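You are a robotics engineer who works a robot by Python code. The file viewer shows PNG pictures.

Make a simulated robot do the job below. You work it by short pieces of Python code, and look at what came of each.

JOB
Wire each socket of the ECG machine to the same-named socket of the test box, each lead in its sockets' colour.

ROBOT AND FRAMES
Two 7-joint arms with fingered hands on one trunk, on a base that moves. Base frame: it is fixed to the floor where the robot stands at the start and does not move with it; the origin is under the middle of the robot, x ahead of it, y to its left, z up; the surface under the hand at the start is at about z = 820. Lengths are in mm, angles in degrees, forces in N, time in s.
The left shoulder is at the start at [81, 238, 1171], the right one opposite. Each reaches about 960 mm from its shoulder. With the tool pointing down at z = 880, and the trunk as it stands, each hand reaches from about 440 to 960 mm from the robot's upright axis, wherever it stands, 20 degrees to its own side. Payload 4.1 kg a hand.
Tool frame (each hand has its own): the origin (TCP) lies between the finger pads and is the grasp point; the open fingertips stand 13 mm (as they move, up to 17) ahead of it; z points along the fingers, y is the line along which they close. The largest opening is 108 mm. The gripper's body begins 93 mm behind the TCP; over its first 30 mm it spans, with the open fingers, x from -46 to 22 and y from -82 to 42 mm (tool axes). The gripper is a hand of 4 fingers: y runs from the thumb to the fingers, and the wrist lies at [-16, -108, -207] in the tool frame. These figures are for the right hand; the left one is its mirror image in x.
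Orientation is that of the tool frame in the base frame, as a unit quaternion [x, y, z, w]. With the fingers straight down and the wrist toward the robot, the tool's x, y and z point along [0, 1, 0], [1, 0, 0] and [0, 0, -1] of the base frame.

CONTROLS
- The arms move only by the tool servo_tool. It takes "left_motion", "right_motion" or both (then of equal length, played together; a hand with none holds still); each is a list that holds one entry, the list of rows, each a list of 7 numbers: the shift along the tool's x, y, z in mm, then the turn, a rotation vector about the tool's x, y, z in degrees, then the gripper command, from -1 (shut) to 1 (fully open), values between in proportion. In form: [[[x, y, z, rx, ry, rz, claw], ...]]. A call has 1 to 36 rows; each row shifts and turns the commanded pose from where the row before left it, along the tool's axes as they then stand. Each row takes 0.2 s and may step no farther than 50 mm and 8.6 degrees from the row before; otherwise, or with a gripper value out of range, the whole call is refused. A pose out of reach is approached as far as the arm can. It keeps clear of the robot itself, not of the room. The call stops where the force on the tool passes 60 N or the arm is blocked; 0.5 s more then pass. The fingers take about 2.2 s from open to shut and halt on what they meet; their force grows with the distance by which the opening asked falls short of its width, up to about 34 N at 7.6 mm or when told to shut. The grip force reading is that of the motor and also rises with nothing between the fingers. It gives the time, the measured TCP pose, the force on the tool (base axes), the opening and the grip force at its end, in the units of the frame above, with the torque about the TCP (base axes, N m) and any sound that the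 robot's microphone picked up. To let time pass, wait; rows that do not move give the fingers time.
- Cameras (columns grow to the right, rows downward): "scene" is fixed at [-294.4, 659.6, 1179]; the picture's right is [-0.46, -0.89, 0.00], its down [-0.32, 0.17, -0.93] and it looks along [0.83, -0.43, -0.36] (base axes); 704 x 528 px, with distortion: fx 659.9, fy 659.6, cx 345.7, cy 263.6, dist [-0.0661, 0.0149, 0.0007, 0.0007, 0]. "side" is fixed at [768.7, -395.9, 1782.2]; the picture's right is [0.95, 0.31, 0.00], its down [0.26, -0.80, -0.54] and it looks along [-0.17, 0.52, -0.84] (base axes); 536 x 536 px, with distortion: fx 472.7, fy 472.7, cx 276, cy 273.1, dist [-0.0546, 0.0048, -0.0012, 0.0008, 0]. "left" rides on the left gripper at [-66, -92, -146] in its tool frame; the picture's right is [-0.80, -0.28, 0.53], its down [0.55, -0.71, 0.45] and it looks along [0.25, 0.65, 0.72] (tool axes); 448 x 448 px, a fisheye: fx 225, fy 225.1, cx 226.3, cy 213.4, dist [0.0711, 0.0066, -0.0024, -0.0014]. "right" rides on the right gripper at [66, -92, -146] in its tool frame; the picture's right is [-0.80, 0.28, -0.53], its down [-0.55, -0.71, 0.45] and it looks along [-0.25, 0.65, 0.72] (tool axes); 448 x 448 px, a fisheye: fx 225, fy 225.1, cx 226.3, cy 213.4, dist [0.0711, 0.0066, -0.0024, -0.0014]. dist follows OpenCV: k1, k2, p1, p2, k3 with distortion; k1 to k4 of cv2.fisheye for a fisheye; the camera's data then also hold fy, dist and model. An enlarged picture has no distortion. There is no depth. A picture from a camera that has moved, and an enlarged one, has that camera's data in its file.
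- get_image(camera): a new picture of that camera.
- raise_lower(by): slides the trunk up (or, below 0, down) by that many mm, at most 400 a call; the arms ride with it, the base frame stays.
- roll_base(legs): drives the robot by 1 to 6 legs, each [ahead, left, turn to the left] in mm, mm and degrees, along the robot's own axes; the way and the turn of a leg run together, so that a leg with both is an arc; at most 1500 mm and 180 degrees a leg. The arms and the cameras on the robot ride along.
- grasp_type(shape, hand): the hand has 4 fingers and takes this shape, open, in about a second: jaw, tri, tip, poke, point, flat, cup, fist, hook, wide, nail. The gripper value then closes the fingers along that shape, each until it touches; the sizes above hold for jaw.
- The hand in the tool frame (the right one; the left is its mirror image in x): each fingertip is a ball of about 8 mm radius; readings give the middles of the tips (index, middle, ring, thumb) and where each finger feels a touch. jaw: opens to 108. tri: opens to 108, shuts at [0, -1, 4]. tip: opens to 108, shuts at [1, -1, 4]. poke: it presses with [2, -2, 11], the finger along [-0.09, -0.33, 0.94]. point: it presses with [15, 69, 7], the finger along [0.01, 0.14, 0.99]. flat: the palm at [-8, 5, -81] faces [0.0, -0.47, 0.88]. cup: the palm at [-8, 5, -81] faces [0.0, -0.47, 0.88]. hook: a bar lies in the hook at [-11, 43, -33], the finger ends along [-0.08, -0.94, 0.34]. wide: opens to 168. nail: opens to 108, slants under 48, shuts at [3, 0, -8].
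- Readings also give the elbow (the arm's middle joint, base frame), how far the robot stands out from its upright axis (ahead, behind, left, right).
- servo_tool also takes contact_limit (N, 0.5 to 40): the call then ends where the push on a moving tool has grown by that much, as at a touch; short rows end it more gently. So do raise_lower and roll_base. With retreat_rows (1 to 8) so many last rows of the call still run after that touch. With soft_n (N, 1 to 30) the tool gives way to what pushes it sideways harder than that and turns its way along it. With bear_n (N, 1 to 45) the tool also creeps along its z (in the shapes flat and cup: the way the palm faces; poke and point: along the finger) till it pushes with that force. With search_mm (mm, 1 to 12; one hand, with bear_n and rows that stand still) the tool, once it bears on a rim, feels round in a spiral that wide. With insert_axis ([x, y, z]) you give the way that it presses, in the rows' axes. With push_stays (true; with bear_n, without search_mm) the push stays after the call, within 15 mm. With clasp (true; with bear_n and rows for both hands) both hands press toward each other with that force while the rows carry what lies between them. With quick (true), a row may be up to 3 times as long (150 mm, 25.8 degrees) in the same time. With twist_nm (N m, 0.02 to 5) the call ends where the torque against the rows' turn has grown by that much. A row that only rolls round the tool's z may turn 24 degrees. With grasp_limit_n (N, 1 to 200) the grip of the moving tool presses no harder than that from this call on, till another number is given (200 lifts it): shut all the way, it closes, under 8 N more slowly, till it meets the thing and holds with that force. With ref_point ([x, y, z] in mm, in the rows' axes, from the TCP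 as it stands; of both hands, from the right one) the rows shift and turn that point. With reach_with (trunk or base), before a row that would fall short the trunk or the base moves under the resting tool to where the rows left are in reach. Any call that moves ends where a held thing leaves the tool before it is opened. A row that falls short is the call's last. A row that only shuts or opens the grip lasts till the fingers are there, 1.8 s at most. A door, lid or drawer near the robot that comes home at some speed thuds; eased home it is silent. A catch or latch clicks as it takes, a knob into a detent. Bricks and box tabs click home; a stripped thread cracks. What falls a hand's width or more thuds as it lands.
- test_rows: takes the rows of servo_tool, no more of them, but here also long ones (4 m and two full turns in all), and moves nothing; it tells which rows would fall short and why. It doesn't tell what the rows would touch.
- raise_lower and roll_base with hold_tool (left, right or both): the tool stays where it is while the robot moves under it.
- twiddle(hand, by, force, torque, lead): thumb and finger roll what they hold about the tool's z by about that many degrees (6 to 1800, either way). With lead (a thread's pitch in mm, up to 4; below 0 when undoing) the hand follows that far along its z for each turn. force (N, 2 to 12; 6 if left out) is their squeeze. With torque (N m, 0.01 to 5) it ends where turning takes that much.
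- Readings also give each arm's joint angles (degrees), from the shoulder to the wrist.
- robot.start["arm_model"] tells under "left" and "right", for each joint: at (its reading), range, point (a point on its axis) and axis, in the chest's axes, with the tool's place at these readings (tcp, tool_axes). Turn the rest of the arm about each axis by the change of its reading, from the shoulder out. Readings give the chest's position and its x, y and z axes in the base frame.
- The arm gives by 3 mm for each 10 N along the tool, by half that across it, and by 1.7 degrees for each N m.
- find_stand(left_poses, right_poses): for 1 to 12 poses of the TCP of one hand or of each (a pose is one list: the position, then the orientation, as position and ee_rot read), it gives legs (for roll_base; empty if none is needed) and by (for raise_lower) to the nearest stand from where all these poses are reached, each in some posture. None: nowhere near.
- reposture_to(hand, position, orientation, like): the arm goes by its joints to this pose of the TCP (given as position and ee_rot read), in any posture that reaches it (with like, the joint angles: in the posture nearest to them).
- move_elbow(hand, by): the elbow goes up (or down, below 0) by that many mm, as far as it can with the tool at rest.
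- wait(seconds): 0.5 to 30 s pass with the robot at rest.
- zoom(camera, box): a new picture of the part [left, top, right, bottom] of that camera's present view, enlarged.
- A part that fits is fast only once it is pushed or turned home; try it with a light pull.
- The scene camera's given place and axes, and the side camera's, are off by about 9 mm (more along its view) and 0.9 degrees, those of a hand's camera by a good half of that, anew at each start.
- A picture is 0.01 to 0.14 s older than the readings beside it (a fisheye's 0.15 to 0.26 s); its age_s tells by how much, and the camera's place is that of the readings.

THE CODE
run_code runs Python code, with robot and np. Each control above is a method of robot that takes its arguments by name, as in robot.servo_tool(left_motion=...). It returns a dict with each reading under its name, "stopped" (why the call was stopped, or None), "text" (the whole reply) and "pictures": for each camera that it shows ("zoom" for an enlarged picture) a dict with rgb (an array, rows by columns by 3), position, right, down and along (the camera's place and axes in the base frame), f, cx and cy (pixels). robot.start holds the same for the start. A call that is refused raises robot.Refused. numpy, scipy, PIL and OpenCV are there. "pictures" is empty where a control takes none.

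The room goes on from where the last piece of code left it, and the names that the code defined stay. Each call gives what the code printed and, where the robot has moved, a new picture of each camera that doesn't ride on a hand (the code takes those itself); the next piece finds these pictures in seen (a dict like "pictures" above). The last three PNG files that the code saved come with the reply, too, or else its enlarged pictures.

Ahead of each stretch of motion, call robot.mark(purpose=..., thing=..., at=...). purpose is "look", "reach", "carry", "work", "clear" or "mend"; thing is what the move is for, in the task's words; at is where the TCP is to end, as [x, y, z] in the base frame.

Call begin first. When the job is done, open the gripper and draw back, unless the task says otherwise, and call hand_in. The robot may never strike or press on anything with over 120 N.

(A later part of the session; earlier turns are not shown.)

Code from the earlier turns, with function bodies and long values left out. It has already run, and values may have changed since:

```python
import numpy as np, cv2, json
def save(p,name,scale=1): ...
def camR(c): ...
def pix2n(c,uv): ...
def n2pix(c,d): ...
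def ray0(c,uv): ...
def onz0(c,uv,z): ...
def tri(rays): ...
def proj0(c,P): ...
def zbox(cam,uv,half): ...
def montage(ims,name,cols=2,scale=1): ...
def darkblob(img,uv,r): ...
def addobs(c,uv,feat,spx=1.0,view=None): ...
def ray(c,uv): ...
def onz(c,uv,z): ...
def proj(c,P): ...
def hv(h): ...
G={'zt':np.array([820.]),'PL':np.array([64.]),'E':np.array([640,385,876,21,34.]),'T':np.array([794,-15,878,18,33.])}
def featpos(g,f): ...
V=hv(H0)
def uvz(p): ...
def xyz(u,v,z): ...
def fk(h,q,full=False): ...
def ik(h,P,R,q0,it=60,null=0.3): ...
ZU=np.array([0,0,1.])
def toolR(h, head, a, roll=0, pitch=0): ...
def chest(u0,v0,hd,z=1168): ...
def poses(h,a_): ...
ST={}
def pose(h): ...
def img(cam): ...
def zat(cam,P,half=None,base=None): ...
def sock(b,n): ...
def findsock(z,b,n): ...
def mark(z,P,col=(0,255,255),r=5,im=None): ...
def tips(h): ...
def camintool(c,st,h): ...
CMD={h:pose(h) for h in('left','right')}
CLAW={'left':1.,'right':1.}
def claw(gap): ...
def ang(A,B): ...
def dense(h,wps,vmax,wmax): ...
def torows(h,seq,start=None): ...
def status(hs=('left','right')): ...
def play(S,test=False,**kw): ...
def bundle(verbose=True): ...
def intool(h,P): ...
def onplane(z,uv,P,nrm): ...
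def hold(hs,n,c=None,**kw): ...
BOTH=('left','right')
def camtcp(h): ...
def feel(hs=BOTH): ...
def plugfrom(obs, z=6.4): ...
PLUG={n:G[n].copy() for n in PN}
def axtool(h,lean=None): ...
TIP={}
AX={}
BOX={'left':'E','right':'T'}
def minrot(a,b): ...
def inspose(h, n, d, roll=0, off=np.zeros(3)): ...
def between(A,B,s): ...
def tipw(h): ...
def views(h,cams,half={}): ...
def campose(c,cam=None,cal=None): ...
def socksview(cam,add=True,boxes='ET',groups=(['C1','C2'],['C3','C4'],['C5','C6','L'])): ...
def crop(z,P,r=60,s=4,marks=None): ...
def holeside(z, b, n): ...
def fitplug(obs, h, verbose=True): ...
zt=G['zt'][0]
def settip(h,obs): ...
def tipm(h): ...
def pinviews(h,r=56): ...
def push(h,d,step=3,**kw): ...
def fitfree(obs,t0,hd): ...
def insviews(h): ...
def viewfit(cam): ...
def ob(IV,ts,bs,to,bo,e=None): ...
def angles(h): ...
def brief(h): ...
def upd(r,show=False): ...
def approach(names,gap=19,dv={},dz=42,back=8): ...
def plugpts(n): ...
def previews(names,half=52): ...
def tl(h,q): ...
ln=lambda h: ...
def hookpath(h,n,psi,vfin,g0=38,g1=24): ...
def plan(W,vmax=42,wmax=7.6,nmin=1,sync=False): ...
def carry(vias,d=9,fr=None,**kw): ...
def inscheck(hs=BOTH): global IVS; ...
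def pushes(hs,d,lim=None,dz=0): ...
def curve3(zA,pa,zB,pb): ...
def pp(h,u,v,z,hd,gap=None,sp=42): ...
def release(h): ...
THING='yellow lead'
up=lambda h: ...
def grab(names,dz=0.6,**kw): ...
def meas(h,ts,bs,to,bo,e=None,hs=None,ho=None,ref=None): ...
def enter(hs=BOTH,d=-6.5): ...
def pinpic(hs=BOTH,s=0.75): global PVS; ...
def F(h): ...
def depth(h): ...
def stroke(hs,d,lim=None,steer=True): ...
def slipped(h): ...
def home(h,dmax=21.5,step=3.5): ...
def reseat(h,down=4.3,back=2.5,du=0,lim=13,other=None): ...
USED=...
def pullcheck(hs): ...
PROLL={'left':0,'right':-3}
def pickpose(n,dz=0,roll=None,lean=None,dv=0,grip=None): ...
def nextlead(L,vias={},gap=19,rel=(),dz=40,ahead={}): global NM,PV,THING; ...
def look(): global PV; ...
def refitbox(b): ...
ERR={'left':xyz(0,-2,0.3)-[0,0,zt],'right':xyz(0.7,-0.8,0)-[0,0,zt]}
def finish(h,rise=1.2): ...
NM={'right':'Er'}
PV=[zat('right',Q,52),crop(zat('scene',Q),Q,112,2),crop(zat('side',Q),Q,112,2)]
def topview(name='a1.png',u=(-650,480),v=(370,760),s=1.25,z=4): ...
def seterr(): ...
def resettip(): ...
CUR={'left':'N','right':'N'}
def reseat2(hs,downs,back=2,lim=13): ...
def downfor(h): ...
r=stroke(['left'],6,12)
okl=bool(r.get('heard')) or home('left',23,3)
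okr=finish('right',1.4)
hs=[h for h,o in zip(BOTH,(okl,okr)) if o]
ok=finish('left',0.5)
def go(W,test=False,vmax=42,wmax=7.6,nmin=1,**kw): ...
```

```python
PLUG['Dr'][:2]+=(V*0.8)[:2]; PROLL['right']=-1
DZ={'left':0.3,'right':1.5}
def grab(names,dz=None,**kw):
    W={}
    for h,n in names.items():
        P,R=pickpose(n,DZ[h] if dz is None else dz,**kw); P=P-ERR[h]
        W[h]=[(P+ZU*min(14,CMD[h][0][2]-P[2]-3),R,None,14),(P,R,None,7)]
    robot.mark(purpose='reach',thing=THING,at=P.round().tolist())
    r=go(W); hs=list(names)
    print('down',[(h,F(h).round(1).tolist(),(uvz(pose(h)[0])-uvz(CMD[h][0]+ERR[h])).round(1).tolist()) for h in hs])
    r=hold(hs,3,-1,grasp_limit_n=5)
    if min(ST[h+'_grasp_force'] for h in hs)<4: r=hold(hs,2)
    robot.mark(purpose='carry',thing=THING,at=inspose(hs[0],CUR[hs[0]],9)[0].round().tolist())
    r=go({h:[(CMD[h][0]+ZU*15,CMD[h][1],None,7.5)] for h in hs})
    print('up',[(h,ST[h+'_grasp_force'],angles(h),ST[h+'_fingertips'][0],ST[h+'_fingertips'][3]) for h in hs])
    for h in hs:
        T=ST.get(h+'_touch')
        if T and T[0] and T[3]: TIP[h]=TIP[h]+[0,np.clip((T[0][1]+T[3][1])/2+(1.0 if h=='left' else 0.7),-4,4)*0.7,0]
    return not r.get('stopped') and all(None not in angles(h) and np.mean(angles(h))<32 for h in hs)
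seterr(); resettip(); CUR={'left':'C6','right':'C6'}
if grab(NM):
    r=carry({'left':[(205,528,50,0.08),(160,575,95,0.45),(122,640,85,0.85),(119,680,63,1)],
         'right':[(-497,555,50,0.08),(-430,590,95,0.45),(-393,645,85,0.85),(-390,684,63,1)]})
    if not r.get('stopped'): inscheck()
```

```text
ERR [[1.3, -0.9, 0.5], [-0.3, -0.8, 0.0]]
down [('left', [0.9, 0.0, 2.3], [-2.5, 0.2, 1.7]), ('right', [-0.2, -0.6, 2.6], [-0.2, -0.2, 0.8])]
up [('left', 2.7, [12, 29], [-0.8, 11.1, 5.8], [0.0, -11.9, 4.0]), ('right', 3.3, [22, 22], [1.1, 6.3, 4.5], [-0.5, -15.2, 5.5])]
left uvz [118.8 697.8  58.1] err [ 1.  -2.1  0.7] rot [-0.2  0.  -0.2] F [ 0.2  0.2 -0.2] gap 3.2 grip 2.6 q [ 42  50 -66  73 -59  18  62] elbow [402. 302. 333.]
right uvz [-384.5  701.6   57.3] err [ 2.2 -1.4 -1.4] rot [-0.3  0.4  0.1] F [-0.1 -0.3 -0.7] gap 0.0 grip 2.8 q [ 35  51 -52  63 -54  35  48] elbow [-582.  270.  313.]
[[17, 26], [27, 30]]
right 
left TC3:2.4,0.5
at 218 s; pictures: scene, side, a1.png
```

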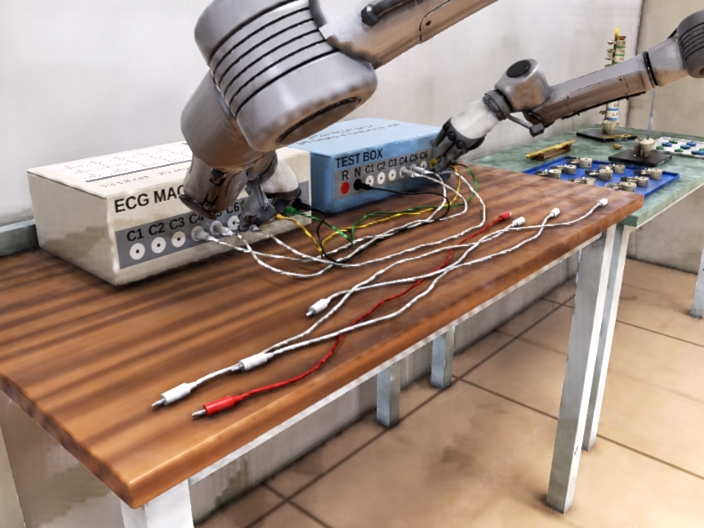

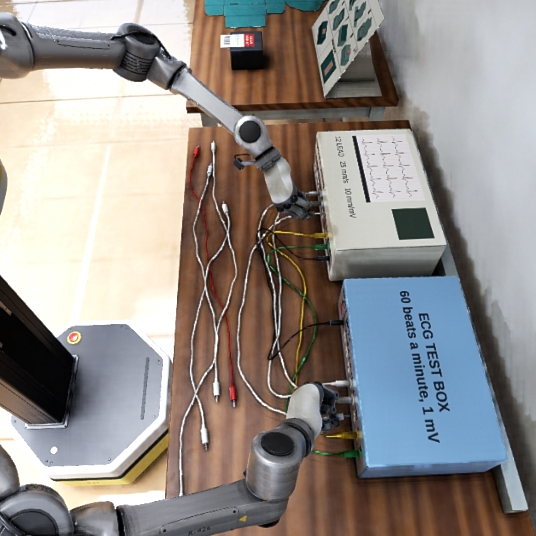

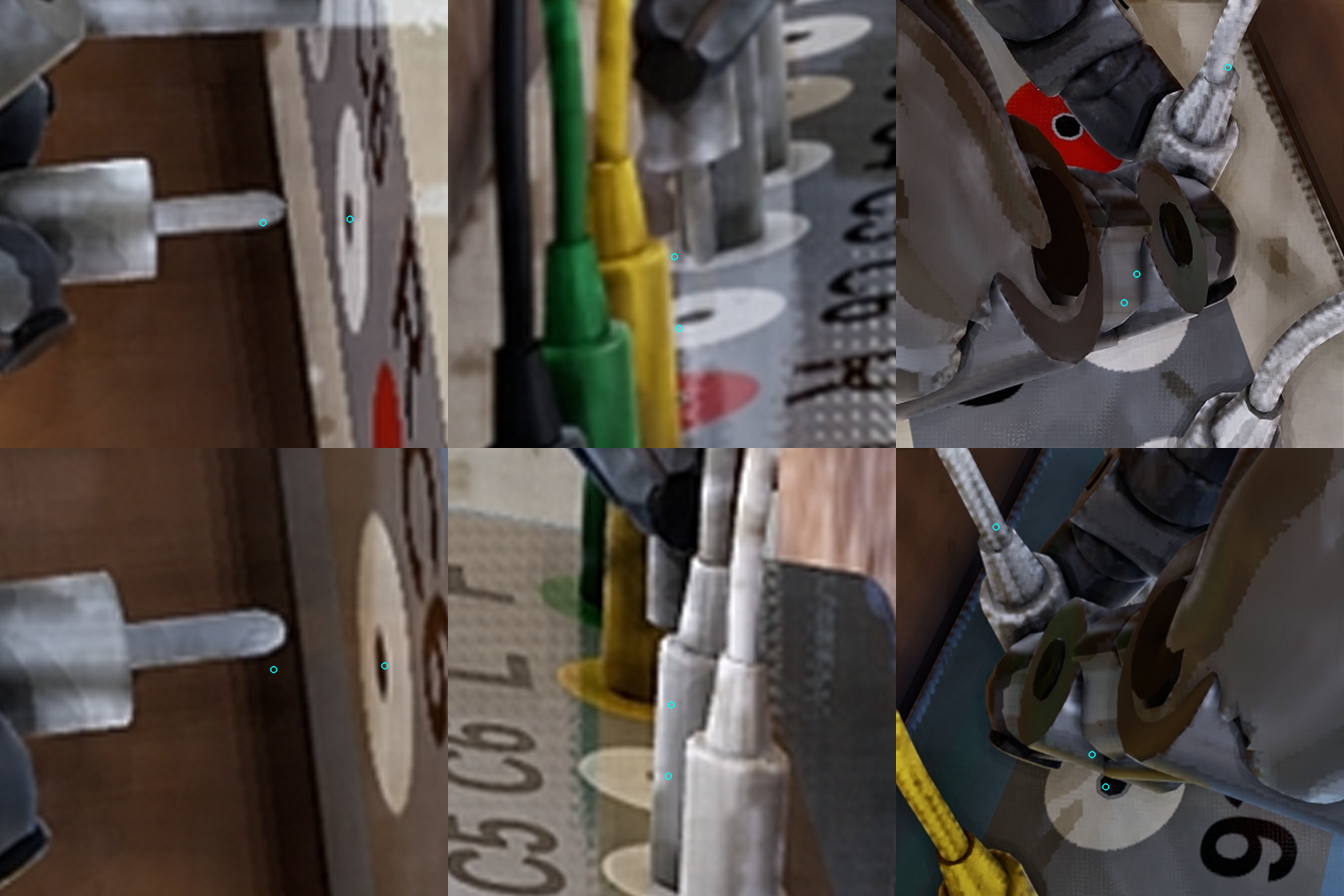

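```python
meas('left',(285,209),(151,219),(254,260),(242,157),(323,78),hs=(350,221),ho=(247,316))
meas('right',(286,181),(122,198),None,(245,175),(101,93),hs=(383,219))
enter(d=-7); pinpic()
```

```text
left tip-plan uvz [1.  2.6 1.1] yaw,pitch [2.  1.4] res 2.2
  tip to hole uvz [ 1.1 -6.4  1.1]
  TIP [19.6 -1.7 26.3] AX [74.8 -4.  66.3]
right tip-plan uvz [ 4.1  2.4 -2.8] yaw,pitch [ 4.7 -2.8] res 0.8
  tip to hole uvz [ 4.3 -6.6 -2.8]
  TIP [-18.7  -1.6  30.6] AX [-72.8   1.7  68.5]
left t 219.0 tip [-1.5  4.6  1.4] F [ 0.3 -3.8  0.2] grip 4.7 ang [19, 15] tips [-0.7, 10.0, 4.8] [-0.7, -11.0, 3.3] 
right t 219.0 tip [-0.1  4.6 -0.6] F [-0.3 -3.5  0.7] grip 5.0 ang [30, 23] tips [1.7, 5.5, 5.4] [0.1, -13.8, 5.3]
at 219 s; pictures: scene, side, a1.png
```

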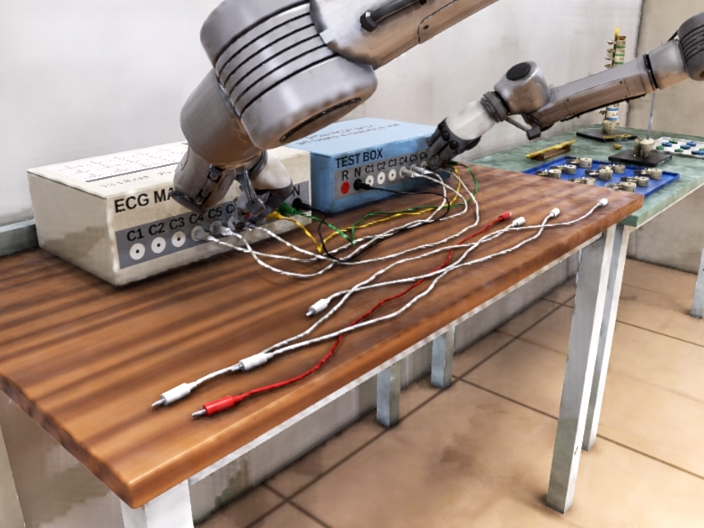

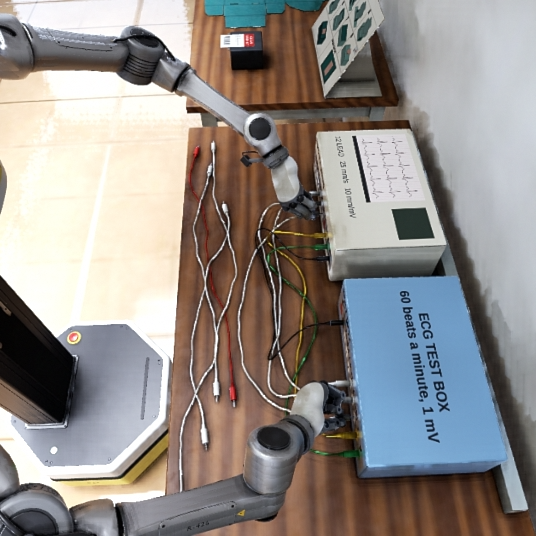

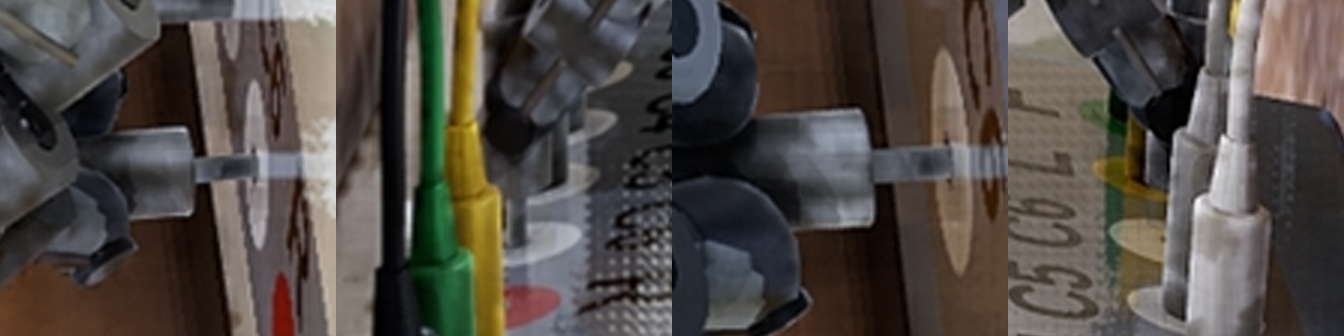

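```python
def reseat2(hs,downs,back=2,lim=13):
    S={};Q={}
    for h,down in zip(hs,downs):
        n=hv(G[BOX[h]][3]); p,R=CMD[h]; f=ST[h+'_fingertips']; dy=np.clip((f[0][1]+f[3][1])/2+1.0,-4,4); dy=dy if abs(dy)>0.8 else 0
        sh=-ZU*down+R[:,1]*dy; q=p-n*back+sh; Q[h]=q
        S[h]=[(p,R,claw(16)),(p+R[:,1]*dy*0.5,R,claw(16)),((p+q)/2+R[:,1]*dy*0.5,R,claw(16)),(q,R,claw(16))]; TIP[h]=TIP[h]-R.T@sh
    play(S); play({h:[(Q[h],CMD[h][1],-1)]*3 for h in hs},grasp_limit_n=lim)
    for h in hs: brief(h)
def pressall(hs=BOTH,back=1.5):
    reseat2(hs,[downfor(h) for h in hs],back)
    if any(slipped(h) for h in hs): print('grip not good'); pinpic(hs); return
    OK={h:finish(h,1.2) for h in hs}; print(OK)
    ok=[h for h in hs if OK[h]]
    if ok: pullcheck(ok)
    pinpic(hs)
pressall()
```

```text
left t 223.7 tip [0.6 4.6 1.2] F [0.9 1.2 0.2] grip 13.2 ang [23, 26] tips [-1.6, 10.7, 4.1] [-1.1, -10.4, 2.6] 
right t 223.7 tip [-0.2  5.8 -0.4] F [0.7 1.5 0.2] grip 13.4 ang [19, 26] tips [1.8, 10.5, 4.2] [0.6, -10.3, 2.1] 
left t 224.7 tip [-1.2  6.5  1.9] F [ 1.2 -7.3  0.5] grip 12.8 ang [13, 23] tips [-0.6, 9.8, 4.2] [-0.9, -10.1, 2.3] 
left t 225.4 tip [-0.9  7.8  1.8] F [ 2.4 -9.6  2.9] grip 12.7 ang [19, 27] tips [-0.6, 9.8, 4.2] [-0.8, -10.5, 2.6] 
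left t 226.1 tip [-0.3 11.4  3.9] F [  1.6 -12.2   2.1] grip 13.2 ang [18, 31] tips [-0.6, 9.8, 4.2] [-0.8, -10.5, 2.6] 
left t 226.8 tip [ 0.2 12.9  3. ] F [  1.1 -13.9   2.4] grip 12.5 ang [19, 25] tips [-0.6, 9.8, 4.2] [-0.8, -10.5, 2.6] 
left t 227.5 tip [ 0.1 17.   3.9] F [  1.6 -12.7   0.7] grip 13.0 ang [5, 25] tips [-0.6, 9.8, 4.2] [-0.8, -10.5, 2.6] (227.5, 'snap')
right t 228.4 tip [0.7 8.6 0.3] F [-0.4 -3.5  0.5] grip 13.2 ang [9, 21] tips [1.8, 10.5, 4.2] [1.0, -11.9, 2.7] 
right t 229.1 tip [ 1.4  9.5 -0.1] F [-0.1 -8.2  1.2] grip 12.5 ang [8, 16] tips [1.8, 10.5, 4.2] [1.0, -11.9, 2.7] 
right t 229.8 tip [ 1.3 12.4  1.8] F [  1.1 -12.2   2.8] grip 12.8 ang [-7, 21] tips [1.8, 10.5, 4.2] [0.9, -10.6, 2.0] 
right t 230.5 tip [ 0.3 16.1  1.8] F [-0.4 -8.8  1.8] grip 12.9 ang [10, 26] tips [1.8, 10.5, 4.2] [0.9, -10.6, 2.0] (230.5, 'snap')
{'left': True, 'right': True}
left t 231.6 tip [ 0.3 16.   5.7] F [-0.5  2.2  1.4] grip 12.6 ang [21, 29] tips [-0.6, 9.8, 4.2] [-0.8, -10.5, 2.6] 
right t 231.6 tip [ 1.3 15.5  1.1] F [0.4 3.2 0.9] grip 13.2 ang [12, 32] tips [1.8, 10.5, 4.2] [0.9, -10.6, 2.0]
at 232 s; pictures: scene, side, a1.png
```

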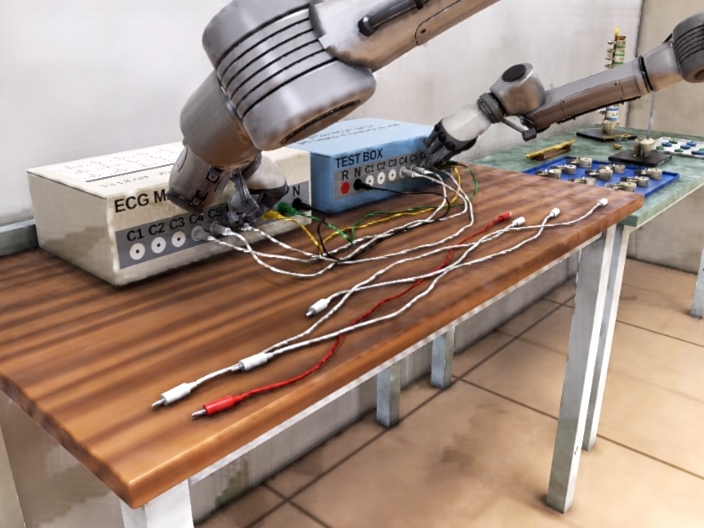

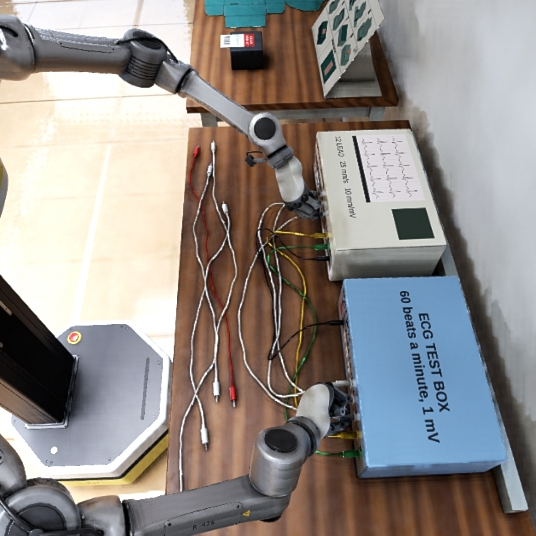

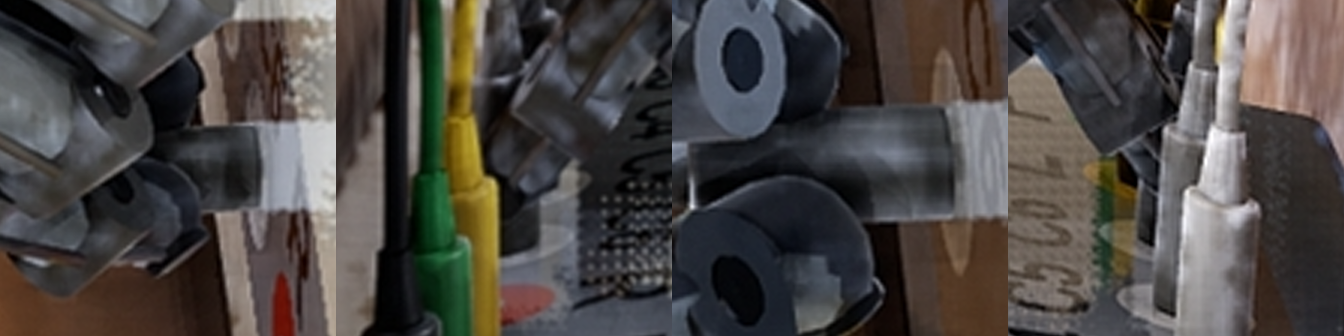

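```python
def eoff(h):
    an=angles(h); return 11.0*np.sin(np.radians(np.clip(np.mean(an) if None not in an else 27,-20,32)))
def pressall(hs=BOTH,back=1.5):
    e0={h:eoff(h) for h in hs}; dn={h:max(e0[h],2.5)+2.2 for h in hs}
    reseat2(hs,[dn[h] for h in hs],back)
    if any(slipped(h) for h in hs): print('grip not good'); pinpic(hs); return
    rise={h:float(np.clip(dn[h]-e0[h]+eoff(h),0,4.5)*0.7+0.5) for h in hs}; print('rise',rise)
    OK={h:finish(h,rise[h]) for h in hs}; print(OK)
    ok=[h for h in hs if OK[h]]
    if ok: pullcheck(ok)
    pinpic(hs)
refitbox('T'); refitbox('E')
nextlead('C',rel=['left','right'],vias={'left':(150,610,120),'right':(-450,580,120)})
```

```text
scene TC2:-0.1,-0.0 TC3:0.0,0.1
T moved u,v [-0.1  0.1] turn 0.03 res 0.1
scene EC1:0.0,0.0 EC2:0.0,0.0 EC3:-0.1,-0.0
E moved u,v [-0.  -0.1] turn -0.05 res 0.2
left uvz [180.1 489.7  52.4] err [ 0.  -1.3  1.8] rot [ 0.2  0.  -0.3] F [0.5 0.3 0.3] gap 18.4 grip 0.1 q [  69   40 -117  117   34 -106  109] elbow [314. 404. 413.]
right uvz [-520.7  409.2   48.5] err [ 0.1  0.7 -2.1] rot [-0.2  0.1 -0.1] F [ 0.1  0.5 -0.9] gap 18.6 grip 0.0 q [  52   71 -121  126   -9  -91   95] elbow [-648.  253.  436.]
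at 238 s; pictures: scene, side, a1.png
```

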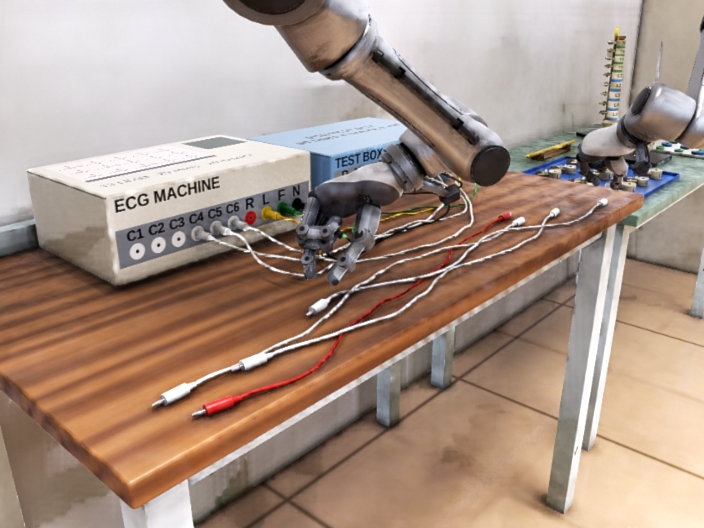

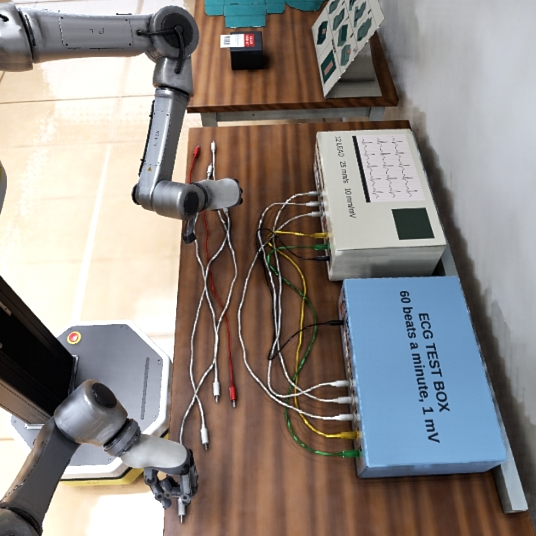

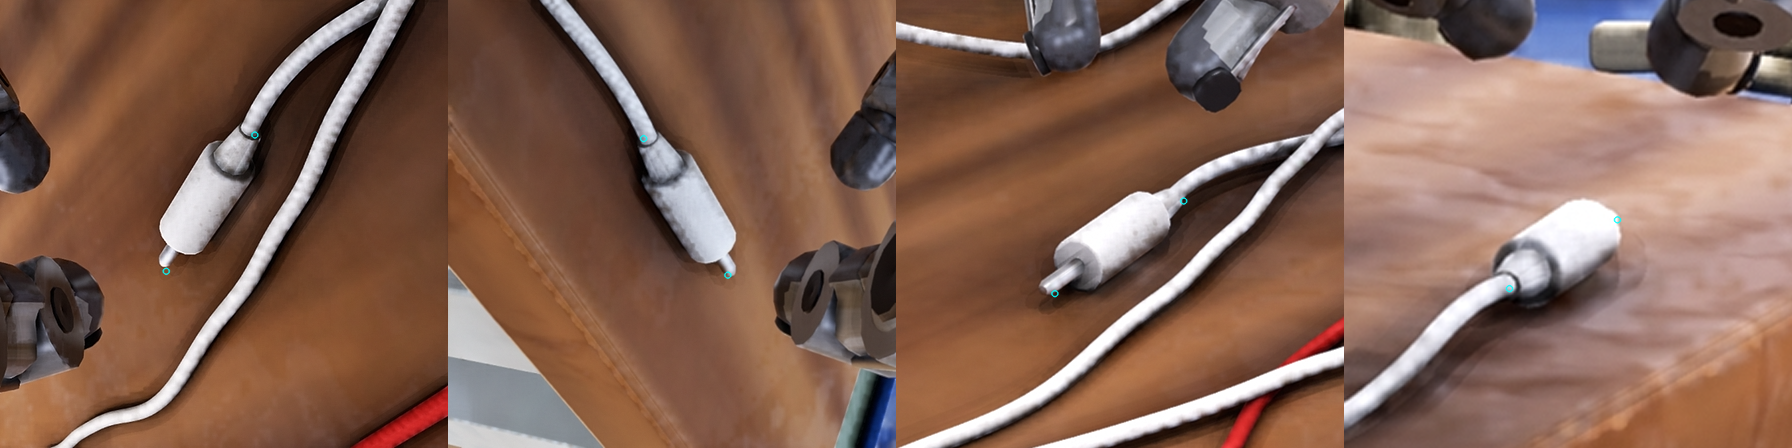

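```python
PLUG['Cl']=plugfrom([(PV[0],(163,266),(250,132)),(PV[2],(148,289),(283,197))]); PLUG['Cr'][:2]+=(V*0.8)[:2]
print('A cord',uvz(onz(PV[0],[(310,170),(275,240),(235,300)],zt+2.3)),uvz(pickpose('Cl')[0]))
def grab(names,dz=None,wide={},ahead={},**kw):
    W={}
    for h,n in names.items():
        P,R=pickpose(n,DZ[h] if dz is None else dz,**kw); P=P-ERR[h]; g=claw(wide[h]) if h in wide else None; a=hv(PLUG[n][2])*ahead.get(h,0)
        W[h]=[(P+ZU*min(14,CMD[h][0][2]-P[2]-3)+a,R,g,10 if wide else 14),(P+ZU*(2.0 if h in wide else 4)+a*0.3,R,g,7),(P,R,claw(19),1.2 if h in wide else 7)]
    robot.mark(purpose='reach',thing=THING,at=P.round().tolist())
    r=go(W); hs=list(names)
    print('down',[(h,F(h).round(1).tolist(),(uvz(pose(h)[0])-uvz(CMD[h][0]+ERR[h])).round(1).tolist()) for h in hs])
    r=hold(hs,3,-1,grasp_limit_n=5)
    if min(ST[h+'_grasp_force'] for h in hs)<4: r=hold(hs,2)
    robot.mark(purpose='carry',thing=THING,at=inspose(hs[0],CUR[hs[0]],9)[0].round().tolist())
    r=go({h:[(CMD[h][0]+ZU*15,CMD[h][1],None,7.5)] for h in hs})
    print('up',[(h,ST[h+'_grasp_force'],angles(h),ST[h+'_fingertips'][0],ST[h+'_fingertips'][3]) for h in hs])
    for h in hs:
        T=ST.get(h+'_touch')
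        if T and T[0] and T[3]: TIP[h]=TIP[h]+[0,np.clip((T[0][1]+T[3][1])/2+(1.0 if h=='left' else 0.7),-4,4)*0.4,0]
    return not r.get('stopped') and all(None not in angles(h) and np.mean(angles(h))<32 for h in hs)
def resettip():
    TIP['left']=np.array([18.5,-0.8,26.]); AX['left']=np.array([.73,-.005,.68]); TIP['right']=np.array([-18.5,-2.3,28.5]); AX['right']=np.array([-.75,-.04,.66])
    for h in BOTH: AX[h]/=np.linalg.norm(AX[h])
DZ['right']=1.1
seterr(); resettip(); CUR={'left':'C3','right':'C3'}
ok=grab(NM,wide={'left':31})
P=CMD['left'][0]; montage([zat('left',P,45),crop(zat('scene',P),P,224,1),zat('right',CMD['right'][0],45)],'a1.png',3)
```

```text
plug [212.5 485.2   6.4] 101.8 res 0.6
A cord [[154.3 483.6   2.3]
 [172.4 476.1   2.3]
 [193.5 470.1   2.3]] [180.6 492.3  10.6]
ERR [[0.6, -1.6, 0.5], [0.5, 0.1, 0.0]]
down [('left', [-1.9, 1.2, 2.4], [-0.9, -1.5, 1.3]), ('right', [-2.9, 0.6, 9.5], [0.6, 0.6, 0.3])]
up [('left', 4.9, [18, 23], [-0.7, 12.4, 3.3], [-0.4, -11.2, 2.5]), ('right', 2.7, [13, 24], [0.9, 9.3, 5.0], [0.5, -14.1, 4.1])]
at 243 s; pictures: scene, side, a1.png
```

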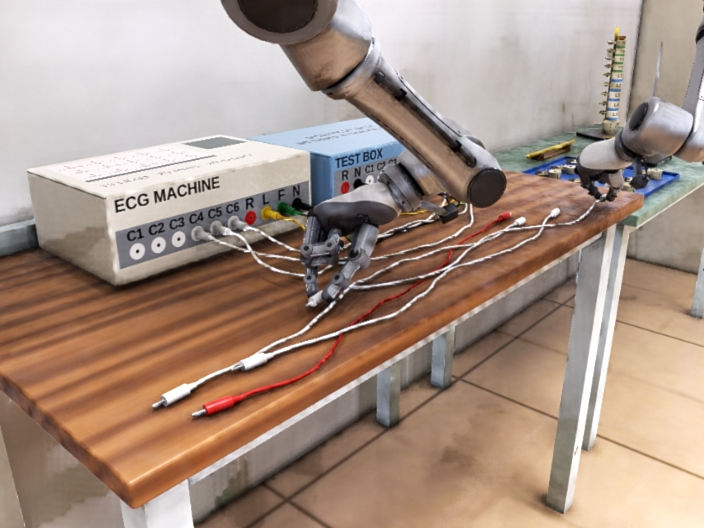

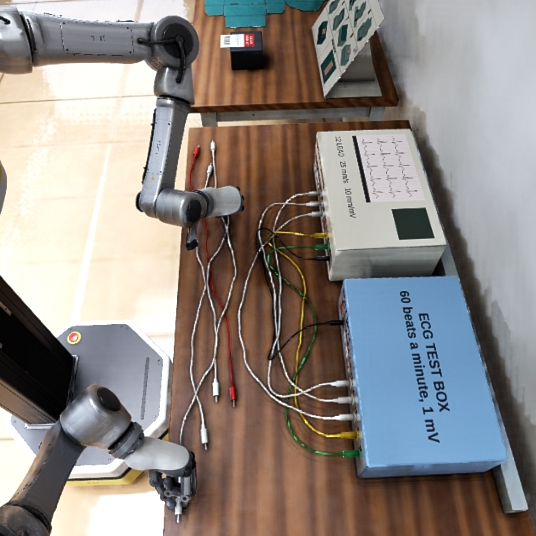

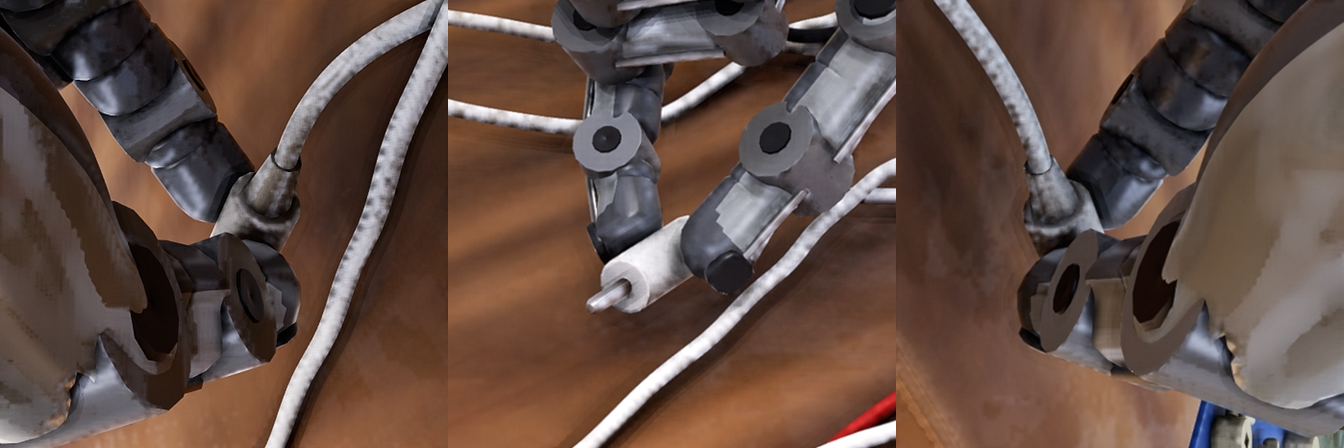

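```python
r=carry({'left':[(176,503,36,0.1),(192,570,62,0.45),(216,645,72,0.85),(221,680,62,1)],
         'right':[(-465,425,60,0.1),(-345,520,95,0.45),(-292,635,90,0.85),(-288,686,63,1)]})
if not r.get('stopped'): inscheck()
```

```text
left uvz [219.4 697.9  57.9] err [-1.  -0.9  1.1] rot [-0.   0.5 -0.3] F [-0.1 -0.3 -1.1] gap 10.6 grip 5.4 q [ 33  52 -49  67 -57  31  50] elbow [418. 256. 310.]
right uvz [-283.8  703.8   58.1] err [ 2.7 -0.8 -1.4] rot [-0.2  0.2 -0.3] F [-0.9  0.1  0.4] gap 3.7 grip 2.8 q [ 45  50 -70  71 -53  18  60] elbow [-561.  313.  340.]
[[24, 29], [-1, 18]]
right 
left
at 248 s; pictures: scene, side, a1.png
```

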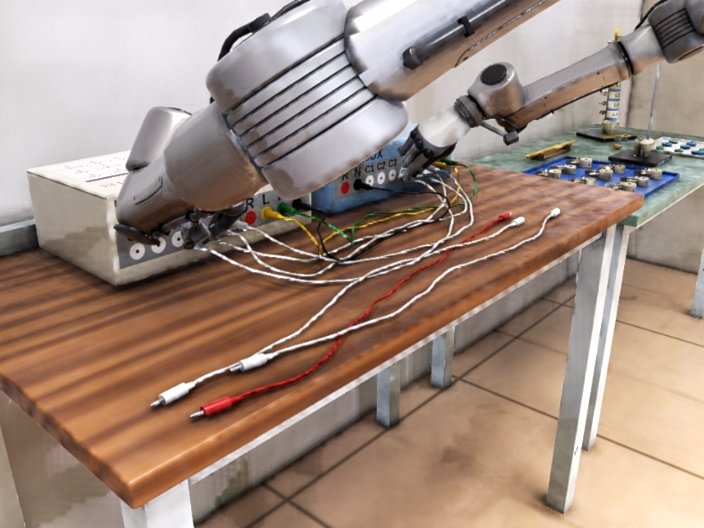

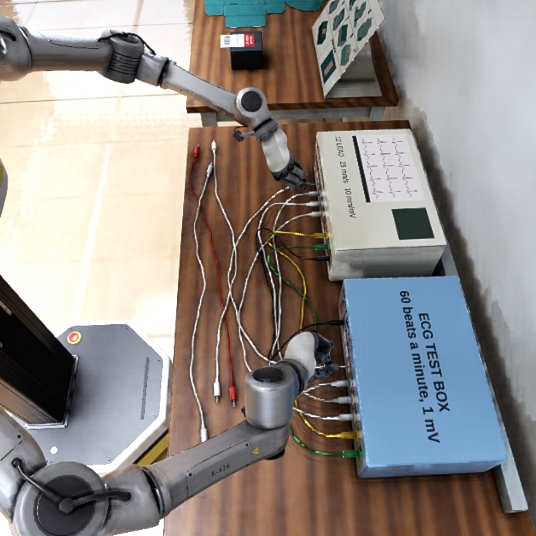

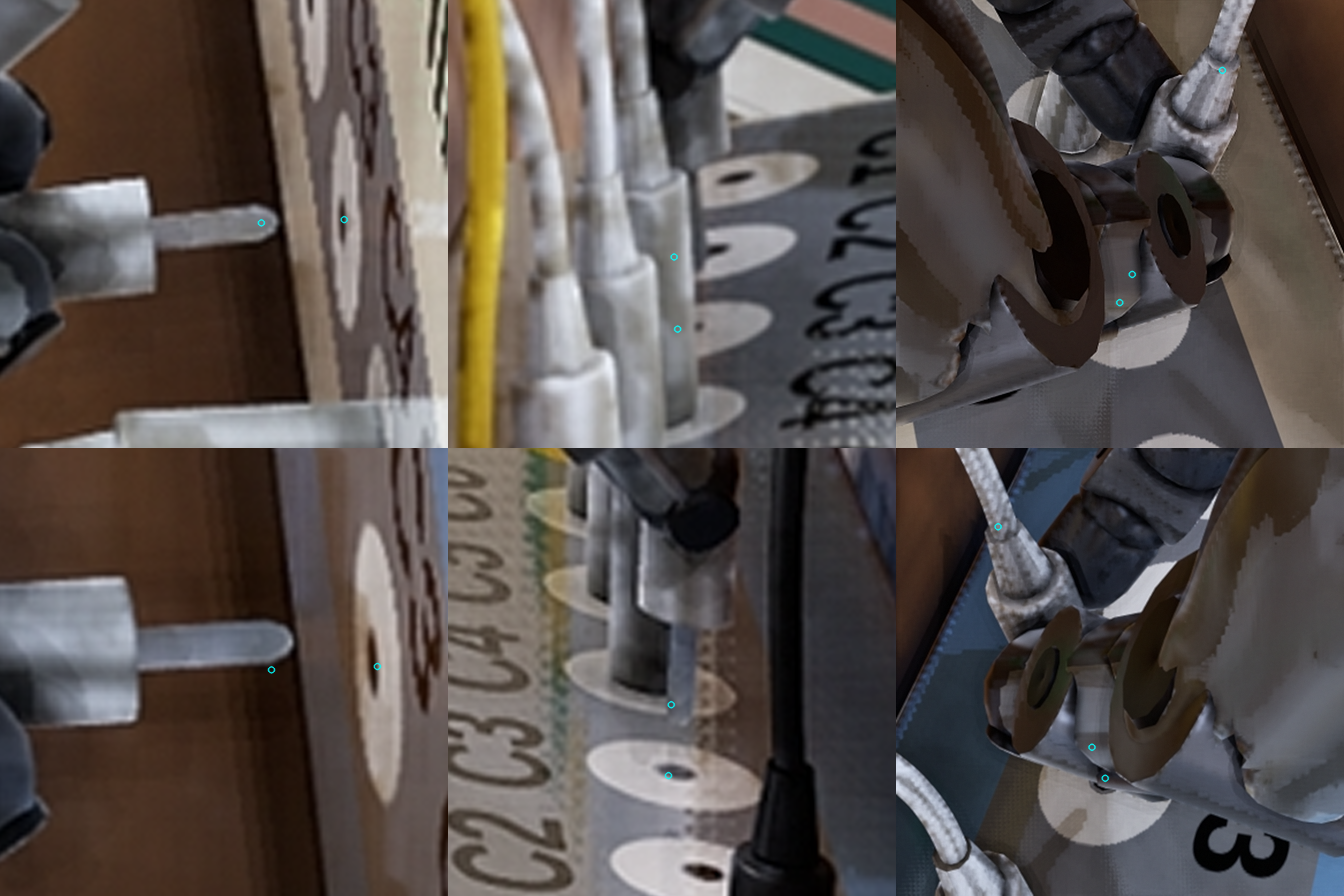

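```python
meas('left',(278,220),(148,234),None,(241,158),(326,66),hs=(343,221),ho=(286,178),ref='C1')
meas('right',(294,192),(133,202),(232,274),(237,165),(106,85),hs=(374,220),ho=(228,325))
enter(d=-7); pinpic()
```

```text
left tip-plan uvz [-3.   1.4  3.7] yaw,pitch [-1.   5.3] res 0.4
  tip to hole uvz [-3.  -7.6  3.7]
  TIP [22.   3.  24.3] AX [79.2  1.2 61. ]
right tip-plan uvz [2.5 2.3 0.1] yaw,pitch [1.5 0.5] res 1.9
  tip to hole uvz [ 2.7 -6.7  0.1]
  TIP [-20.3  -0.6  29.9] AX [-75.6  -1.3  65.4]
STOPPED: stopped in row 6 (left hand): the held thing left the tool; the commanded pose is now the measured one
left t 249.3 tip [-1.7  5.3  1.9] F [-1.   0.1  0. ] grip 2.2 ang [None, None] tips [-0.5, 9.3, 4.8] [-1.3, -7.1, 3.5] 
right t 249.3 tip [ 1.6  3.1 -2.2] F [ 0.1  0.7 -0.7] grip 2.8 ang [6, 22] tips [1.9, 9.9, 5.0] [-0.1, -13.7, 4.2]
at 249 s; pictures: scene, side, a1.png
```

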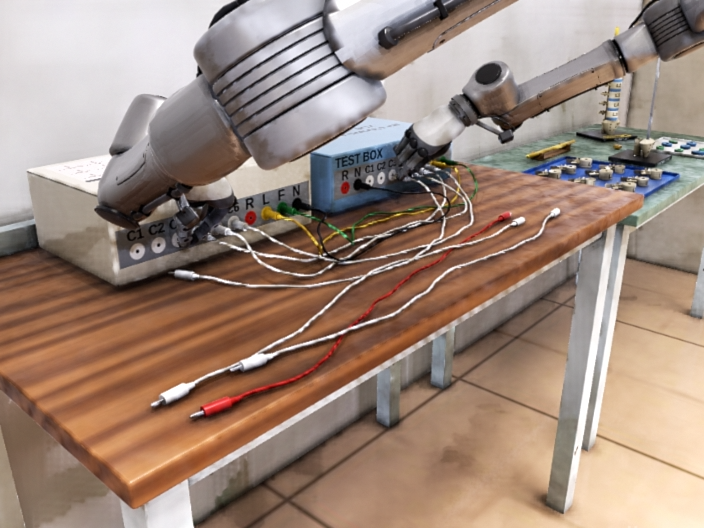

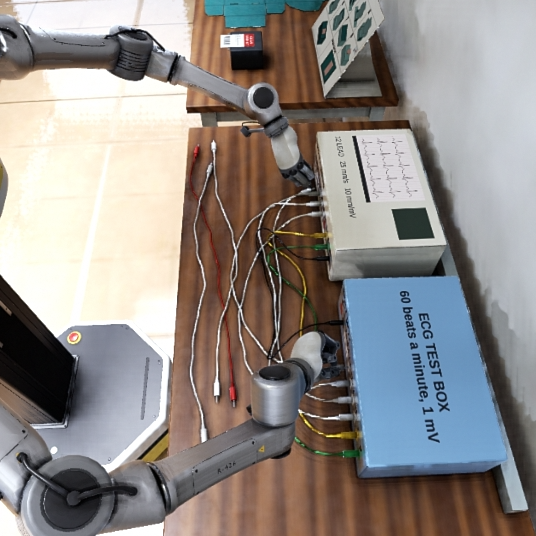

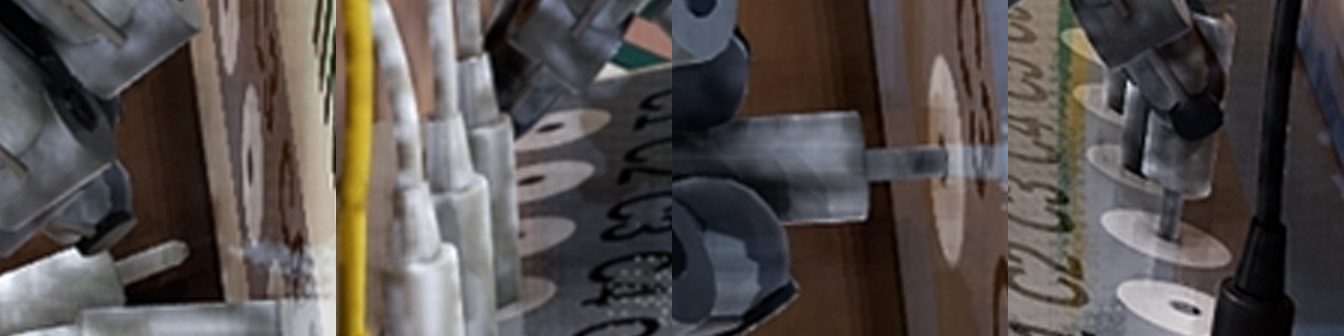

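```python
r=stroke(['right'],2.5)
pressall(['right'])
P=xyz(235,695,8)
LV=[crop(zat('scene',P),P,224,1),crop(zat('side',P),P,112,2),zat('left',P,52)]
montage(LV,'a2.png',3)
```

```text
right t 250.1 tip [-0.6  5.1 -2.2] F [-0.2 -3.2 -0.1] grip 3.8 ang [14, 25] tips [1.9, 9.9, 5.0] [-0.1, -13.7, 4.2] 
right t 253.9 tip [ 1.4  4.5 -1. ] F [0.3 0.6 0.8] grip 13.1 ang [-4, 26] tips [0.6, 10.1, 5.6] [-0.7, -12.0, 2.4] 
rise {'right': 3.5092292643993948}
right t 254.8 tip [1.5 9.3 0.3] F [ 0.3 -3.9 -0.7] grip 12.8 ang [-1, 26] tips [0.6, 10.1, 5.6] [-0.7, -12.0, 2.4] 
right t 255.5 tip [ 1.7 10.1  0.1] F [ 0.9 -8.7 -1.3] grip 12.9 ang [3, 22] tips [0.6, 10.1, 5.6] [-0.7, -12.0, 2.4] 
right t 256.2 tip [ 1.9 14.  -1.2] F [ 0.3 -8.4 -0.8] grip 12.8 ang [7, 26] tips [0.6, 10.1, 5.6] [-0.7, -12.0, 2.4] (256.2, 'snap')
{'right': True}
right t 257.4 tip [-0.2 14.2  0.6] F [-0.3  5.6 -0.2] grip 13.1 ang [11, 21] tips [2.1, 9.8, 4.9] [-0.7, -12.0, 2.4]
at 257 s; pictures: scene, side, a1.png, a2.png
```

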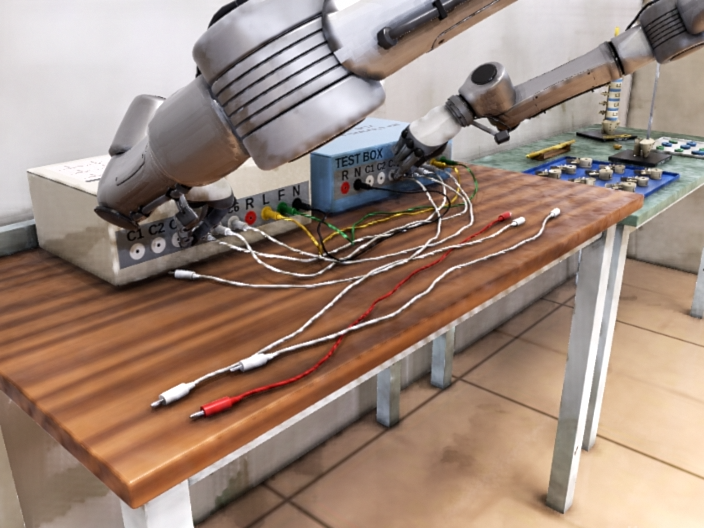

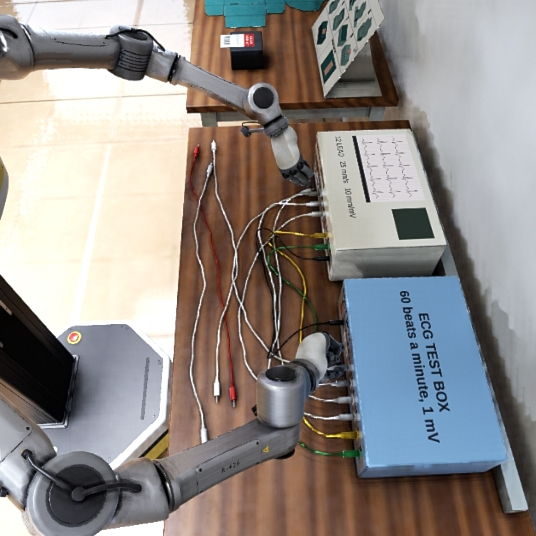

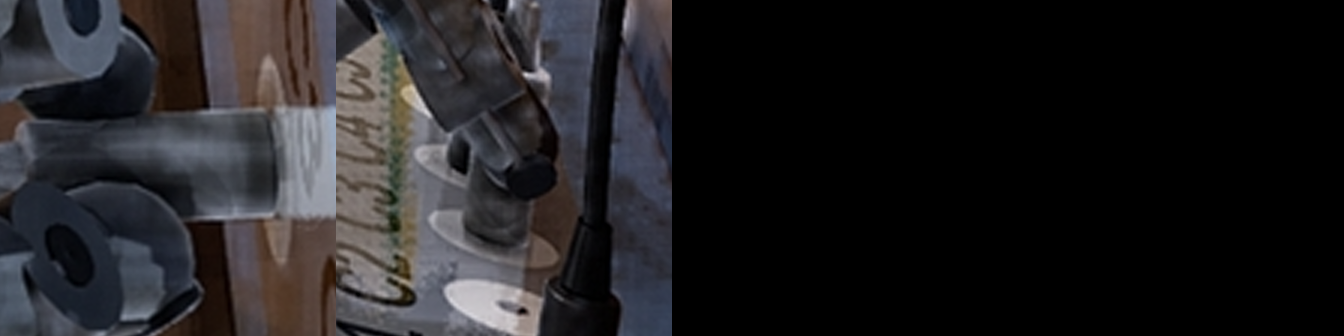

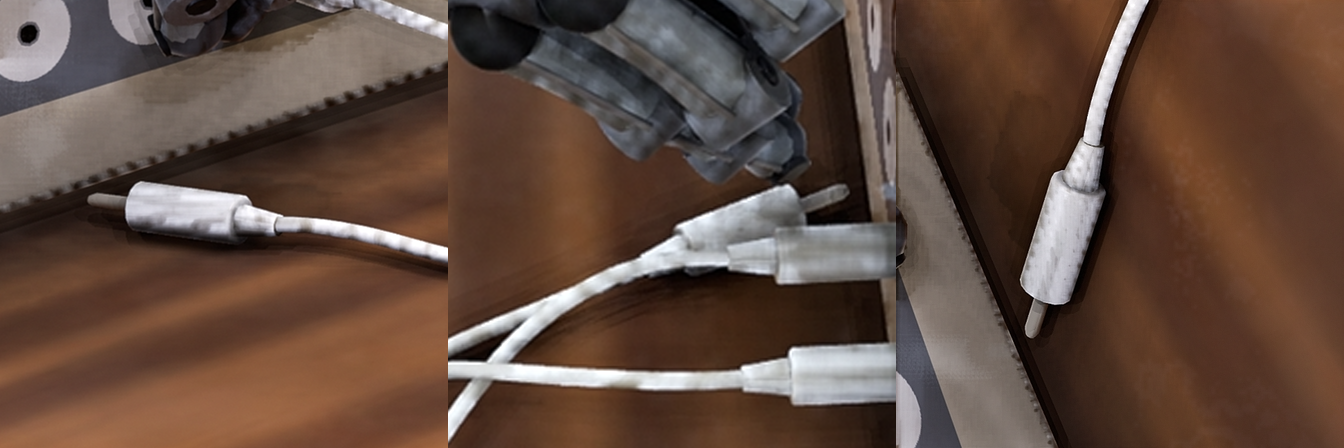

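```python
PLUG['Cl']=plugfrom([(LV[0],(88,200),(278,225)),(LV[1],(401,189),None),(LV[2],(135,337),(197,145))])
P,R=pickpose('Cl'); a=hv(PLUG['Cl'][2]); print(uvz(P))
robot.mark(purpose='mend',thing=THING,at=P.round().tolist())
CLAW['left']=claw(19); CLAW['right']=claw(16.5); pr=(CMD['right'][0]+hv(G['T'][3])*2,CMD['right'][1],claw(16.5))
r=go({'left':[(P+ZU*46-a*3,R,None,10),(P+ZU*20,R,None,12)],'right':[pr,pr]}); status(['left'])
seterr(); resettip()
ok=grab({'left':'Cl'},dz=0)
if ok:
    r=carry({'left':[(uvz(P)[0]-2,uvz(P)[1]-10,48,0.4,14),(222,690,58,0.95,14)]},grasp_limit_n=3.3)
    if not r.get('stopped'): inscheck(['left'])
```

```text
plug [244.6 736.1   6.4] 23.2 res 0.5
[231.3 706.3  10.6]
left uvz [232.7 703.8  30.6] err [ 1.4 -2.4  0. ] rot [-0.1 -0.3 -0.2] F [2.  0.2 1.8] gap 19.0 grip 0.0 q [ 46  57 -77  71 -79   2 102] elbow [430. 298. 368.]
ERR [[1.0, -2.1, 0.5], [-1.7, -1.3, 0.0]]
down [('left', [7.2, -3.6, 15.1], [0.1, -2.9, 7.3])]
up [('left', 4.8, [17, 20], [-1.9, 8.5, 5.2], [0.1, -13.8, 3.6])]
left uvz [220.2 696.9  56.5] err [ 0.6 -1.8 -0.3] rot [ 0.1 -0.   0. ] F [-0.1  0.3 -0.1] gap 1.8 grip 3.3 q [ 31  51 -45  66 -62  34  51] elbow [417. 256. 296.]
[[4, 19]]
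right EC1:-1.9,0.8 EC2:-2.2,0.9
at 266 s; pictures: scene, side, a1.png
```

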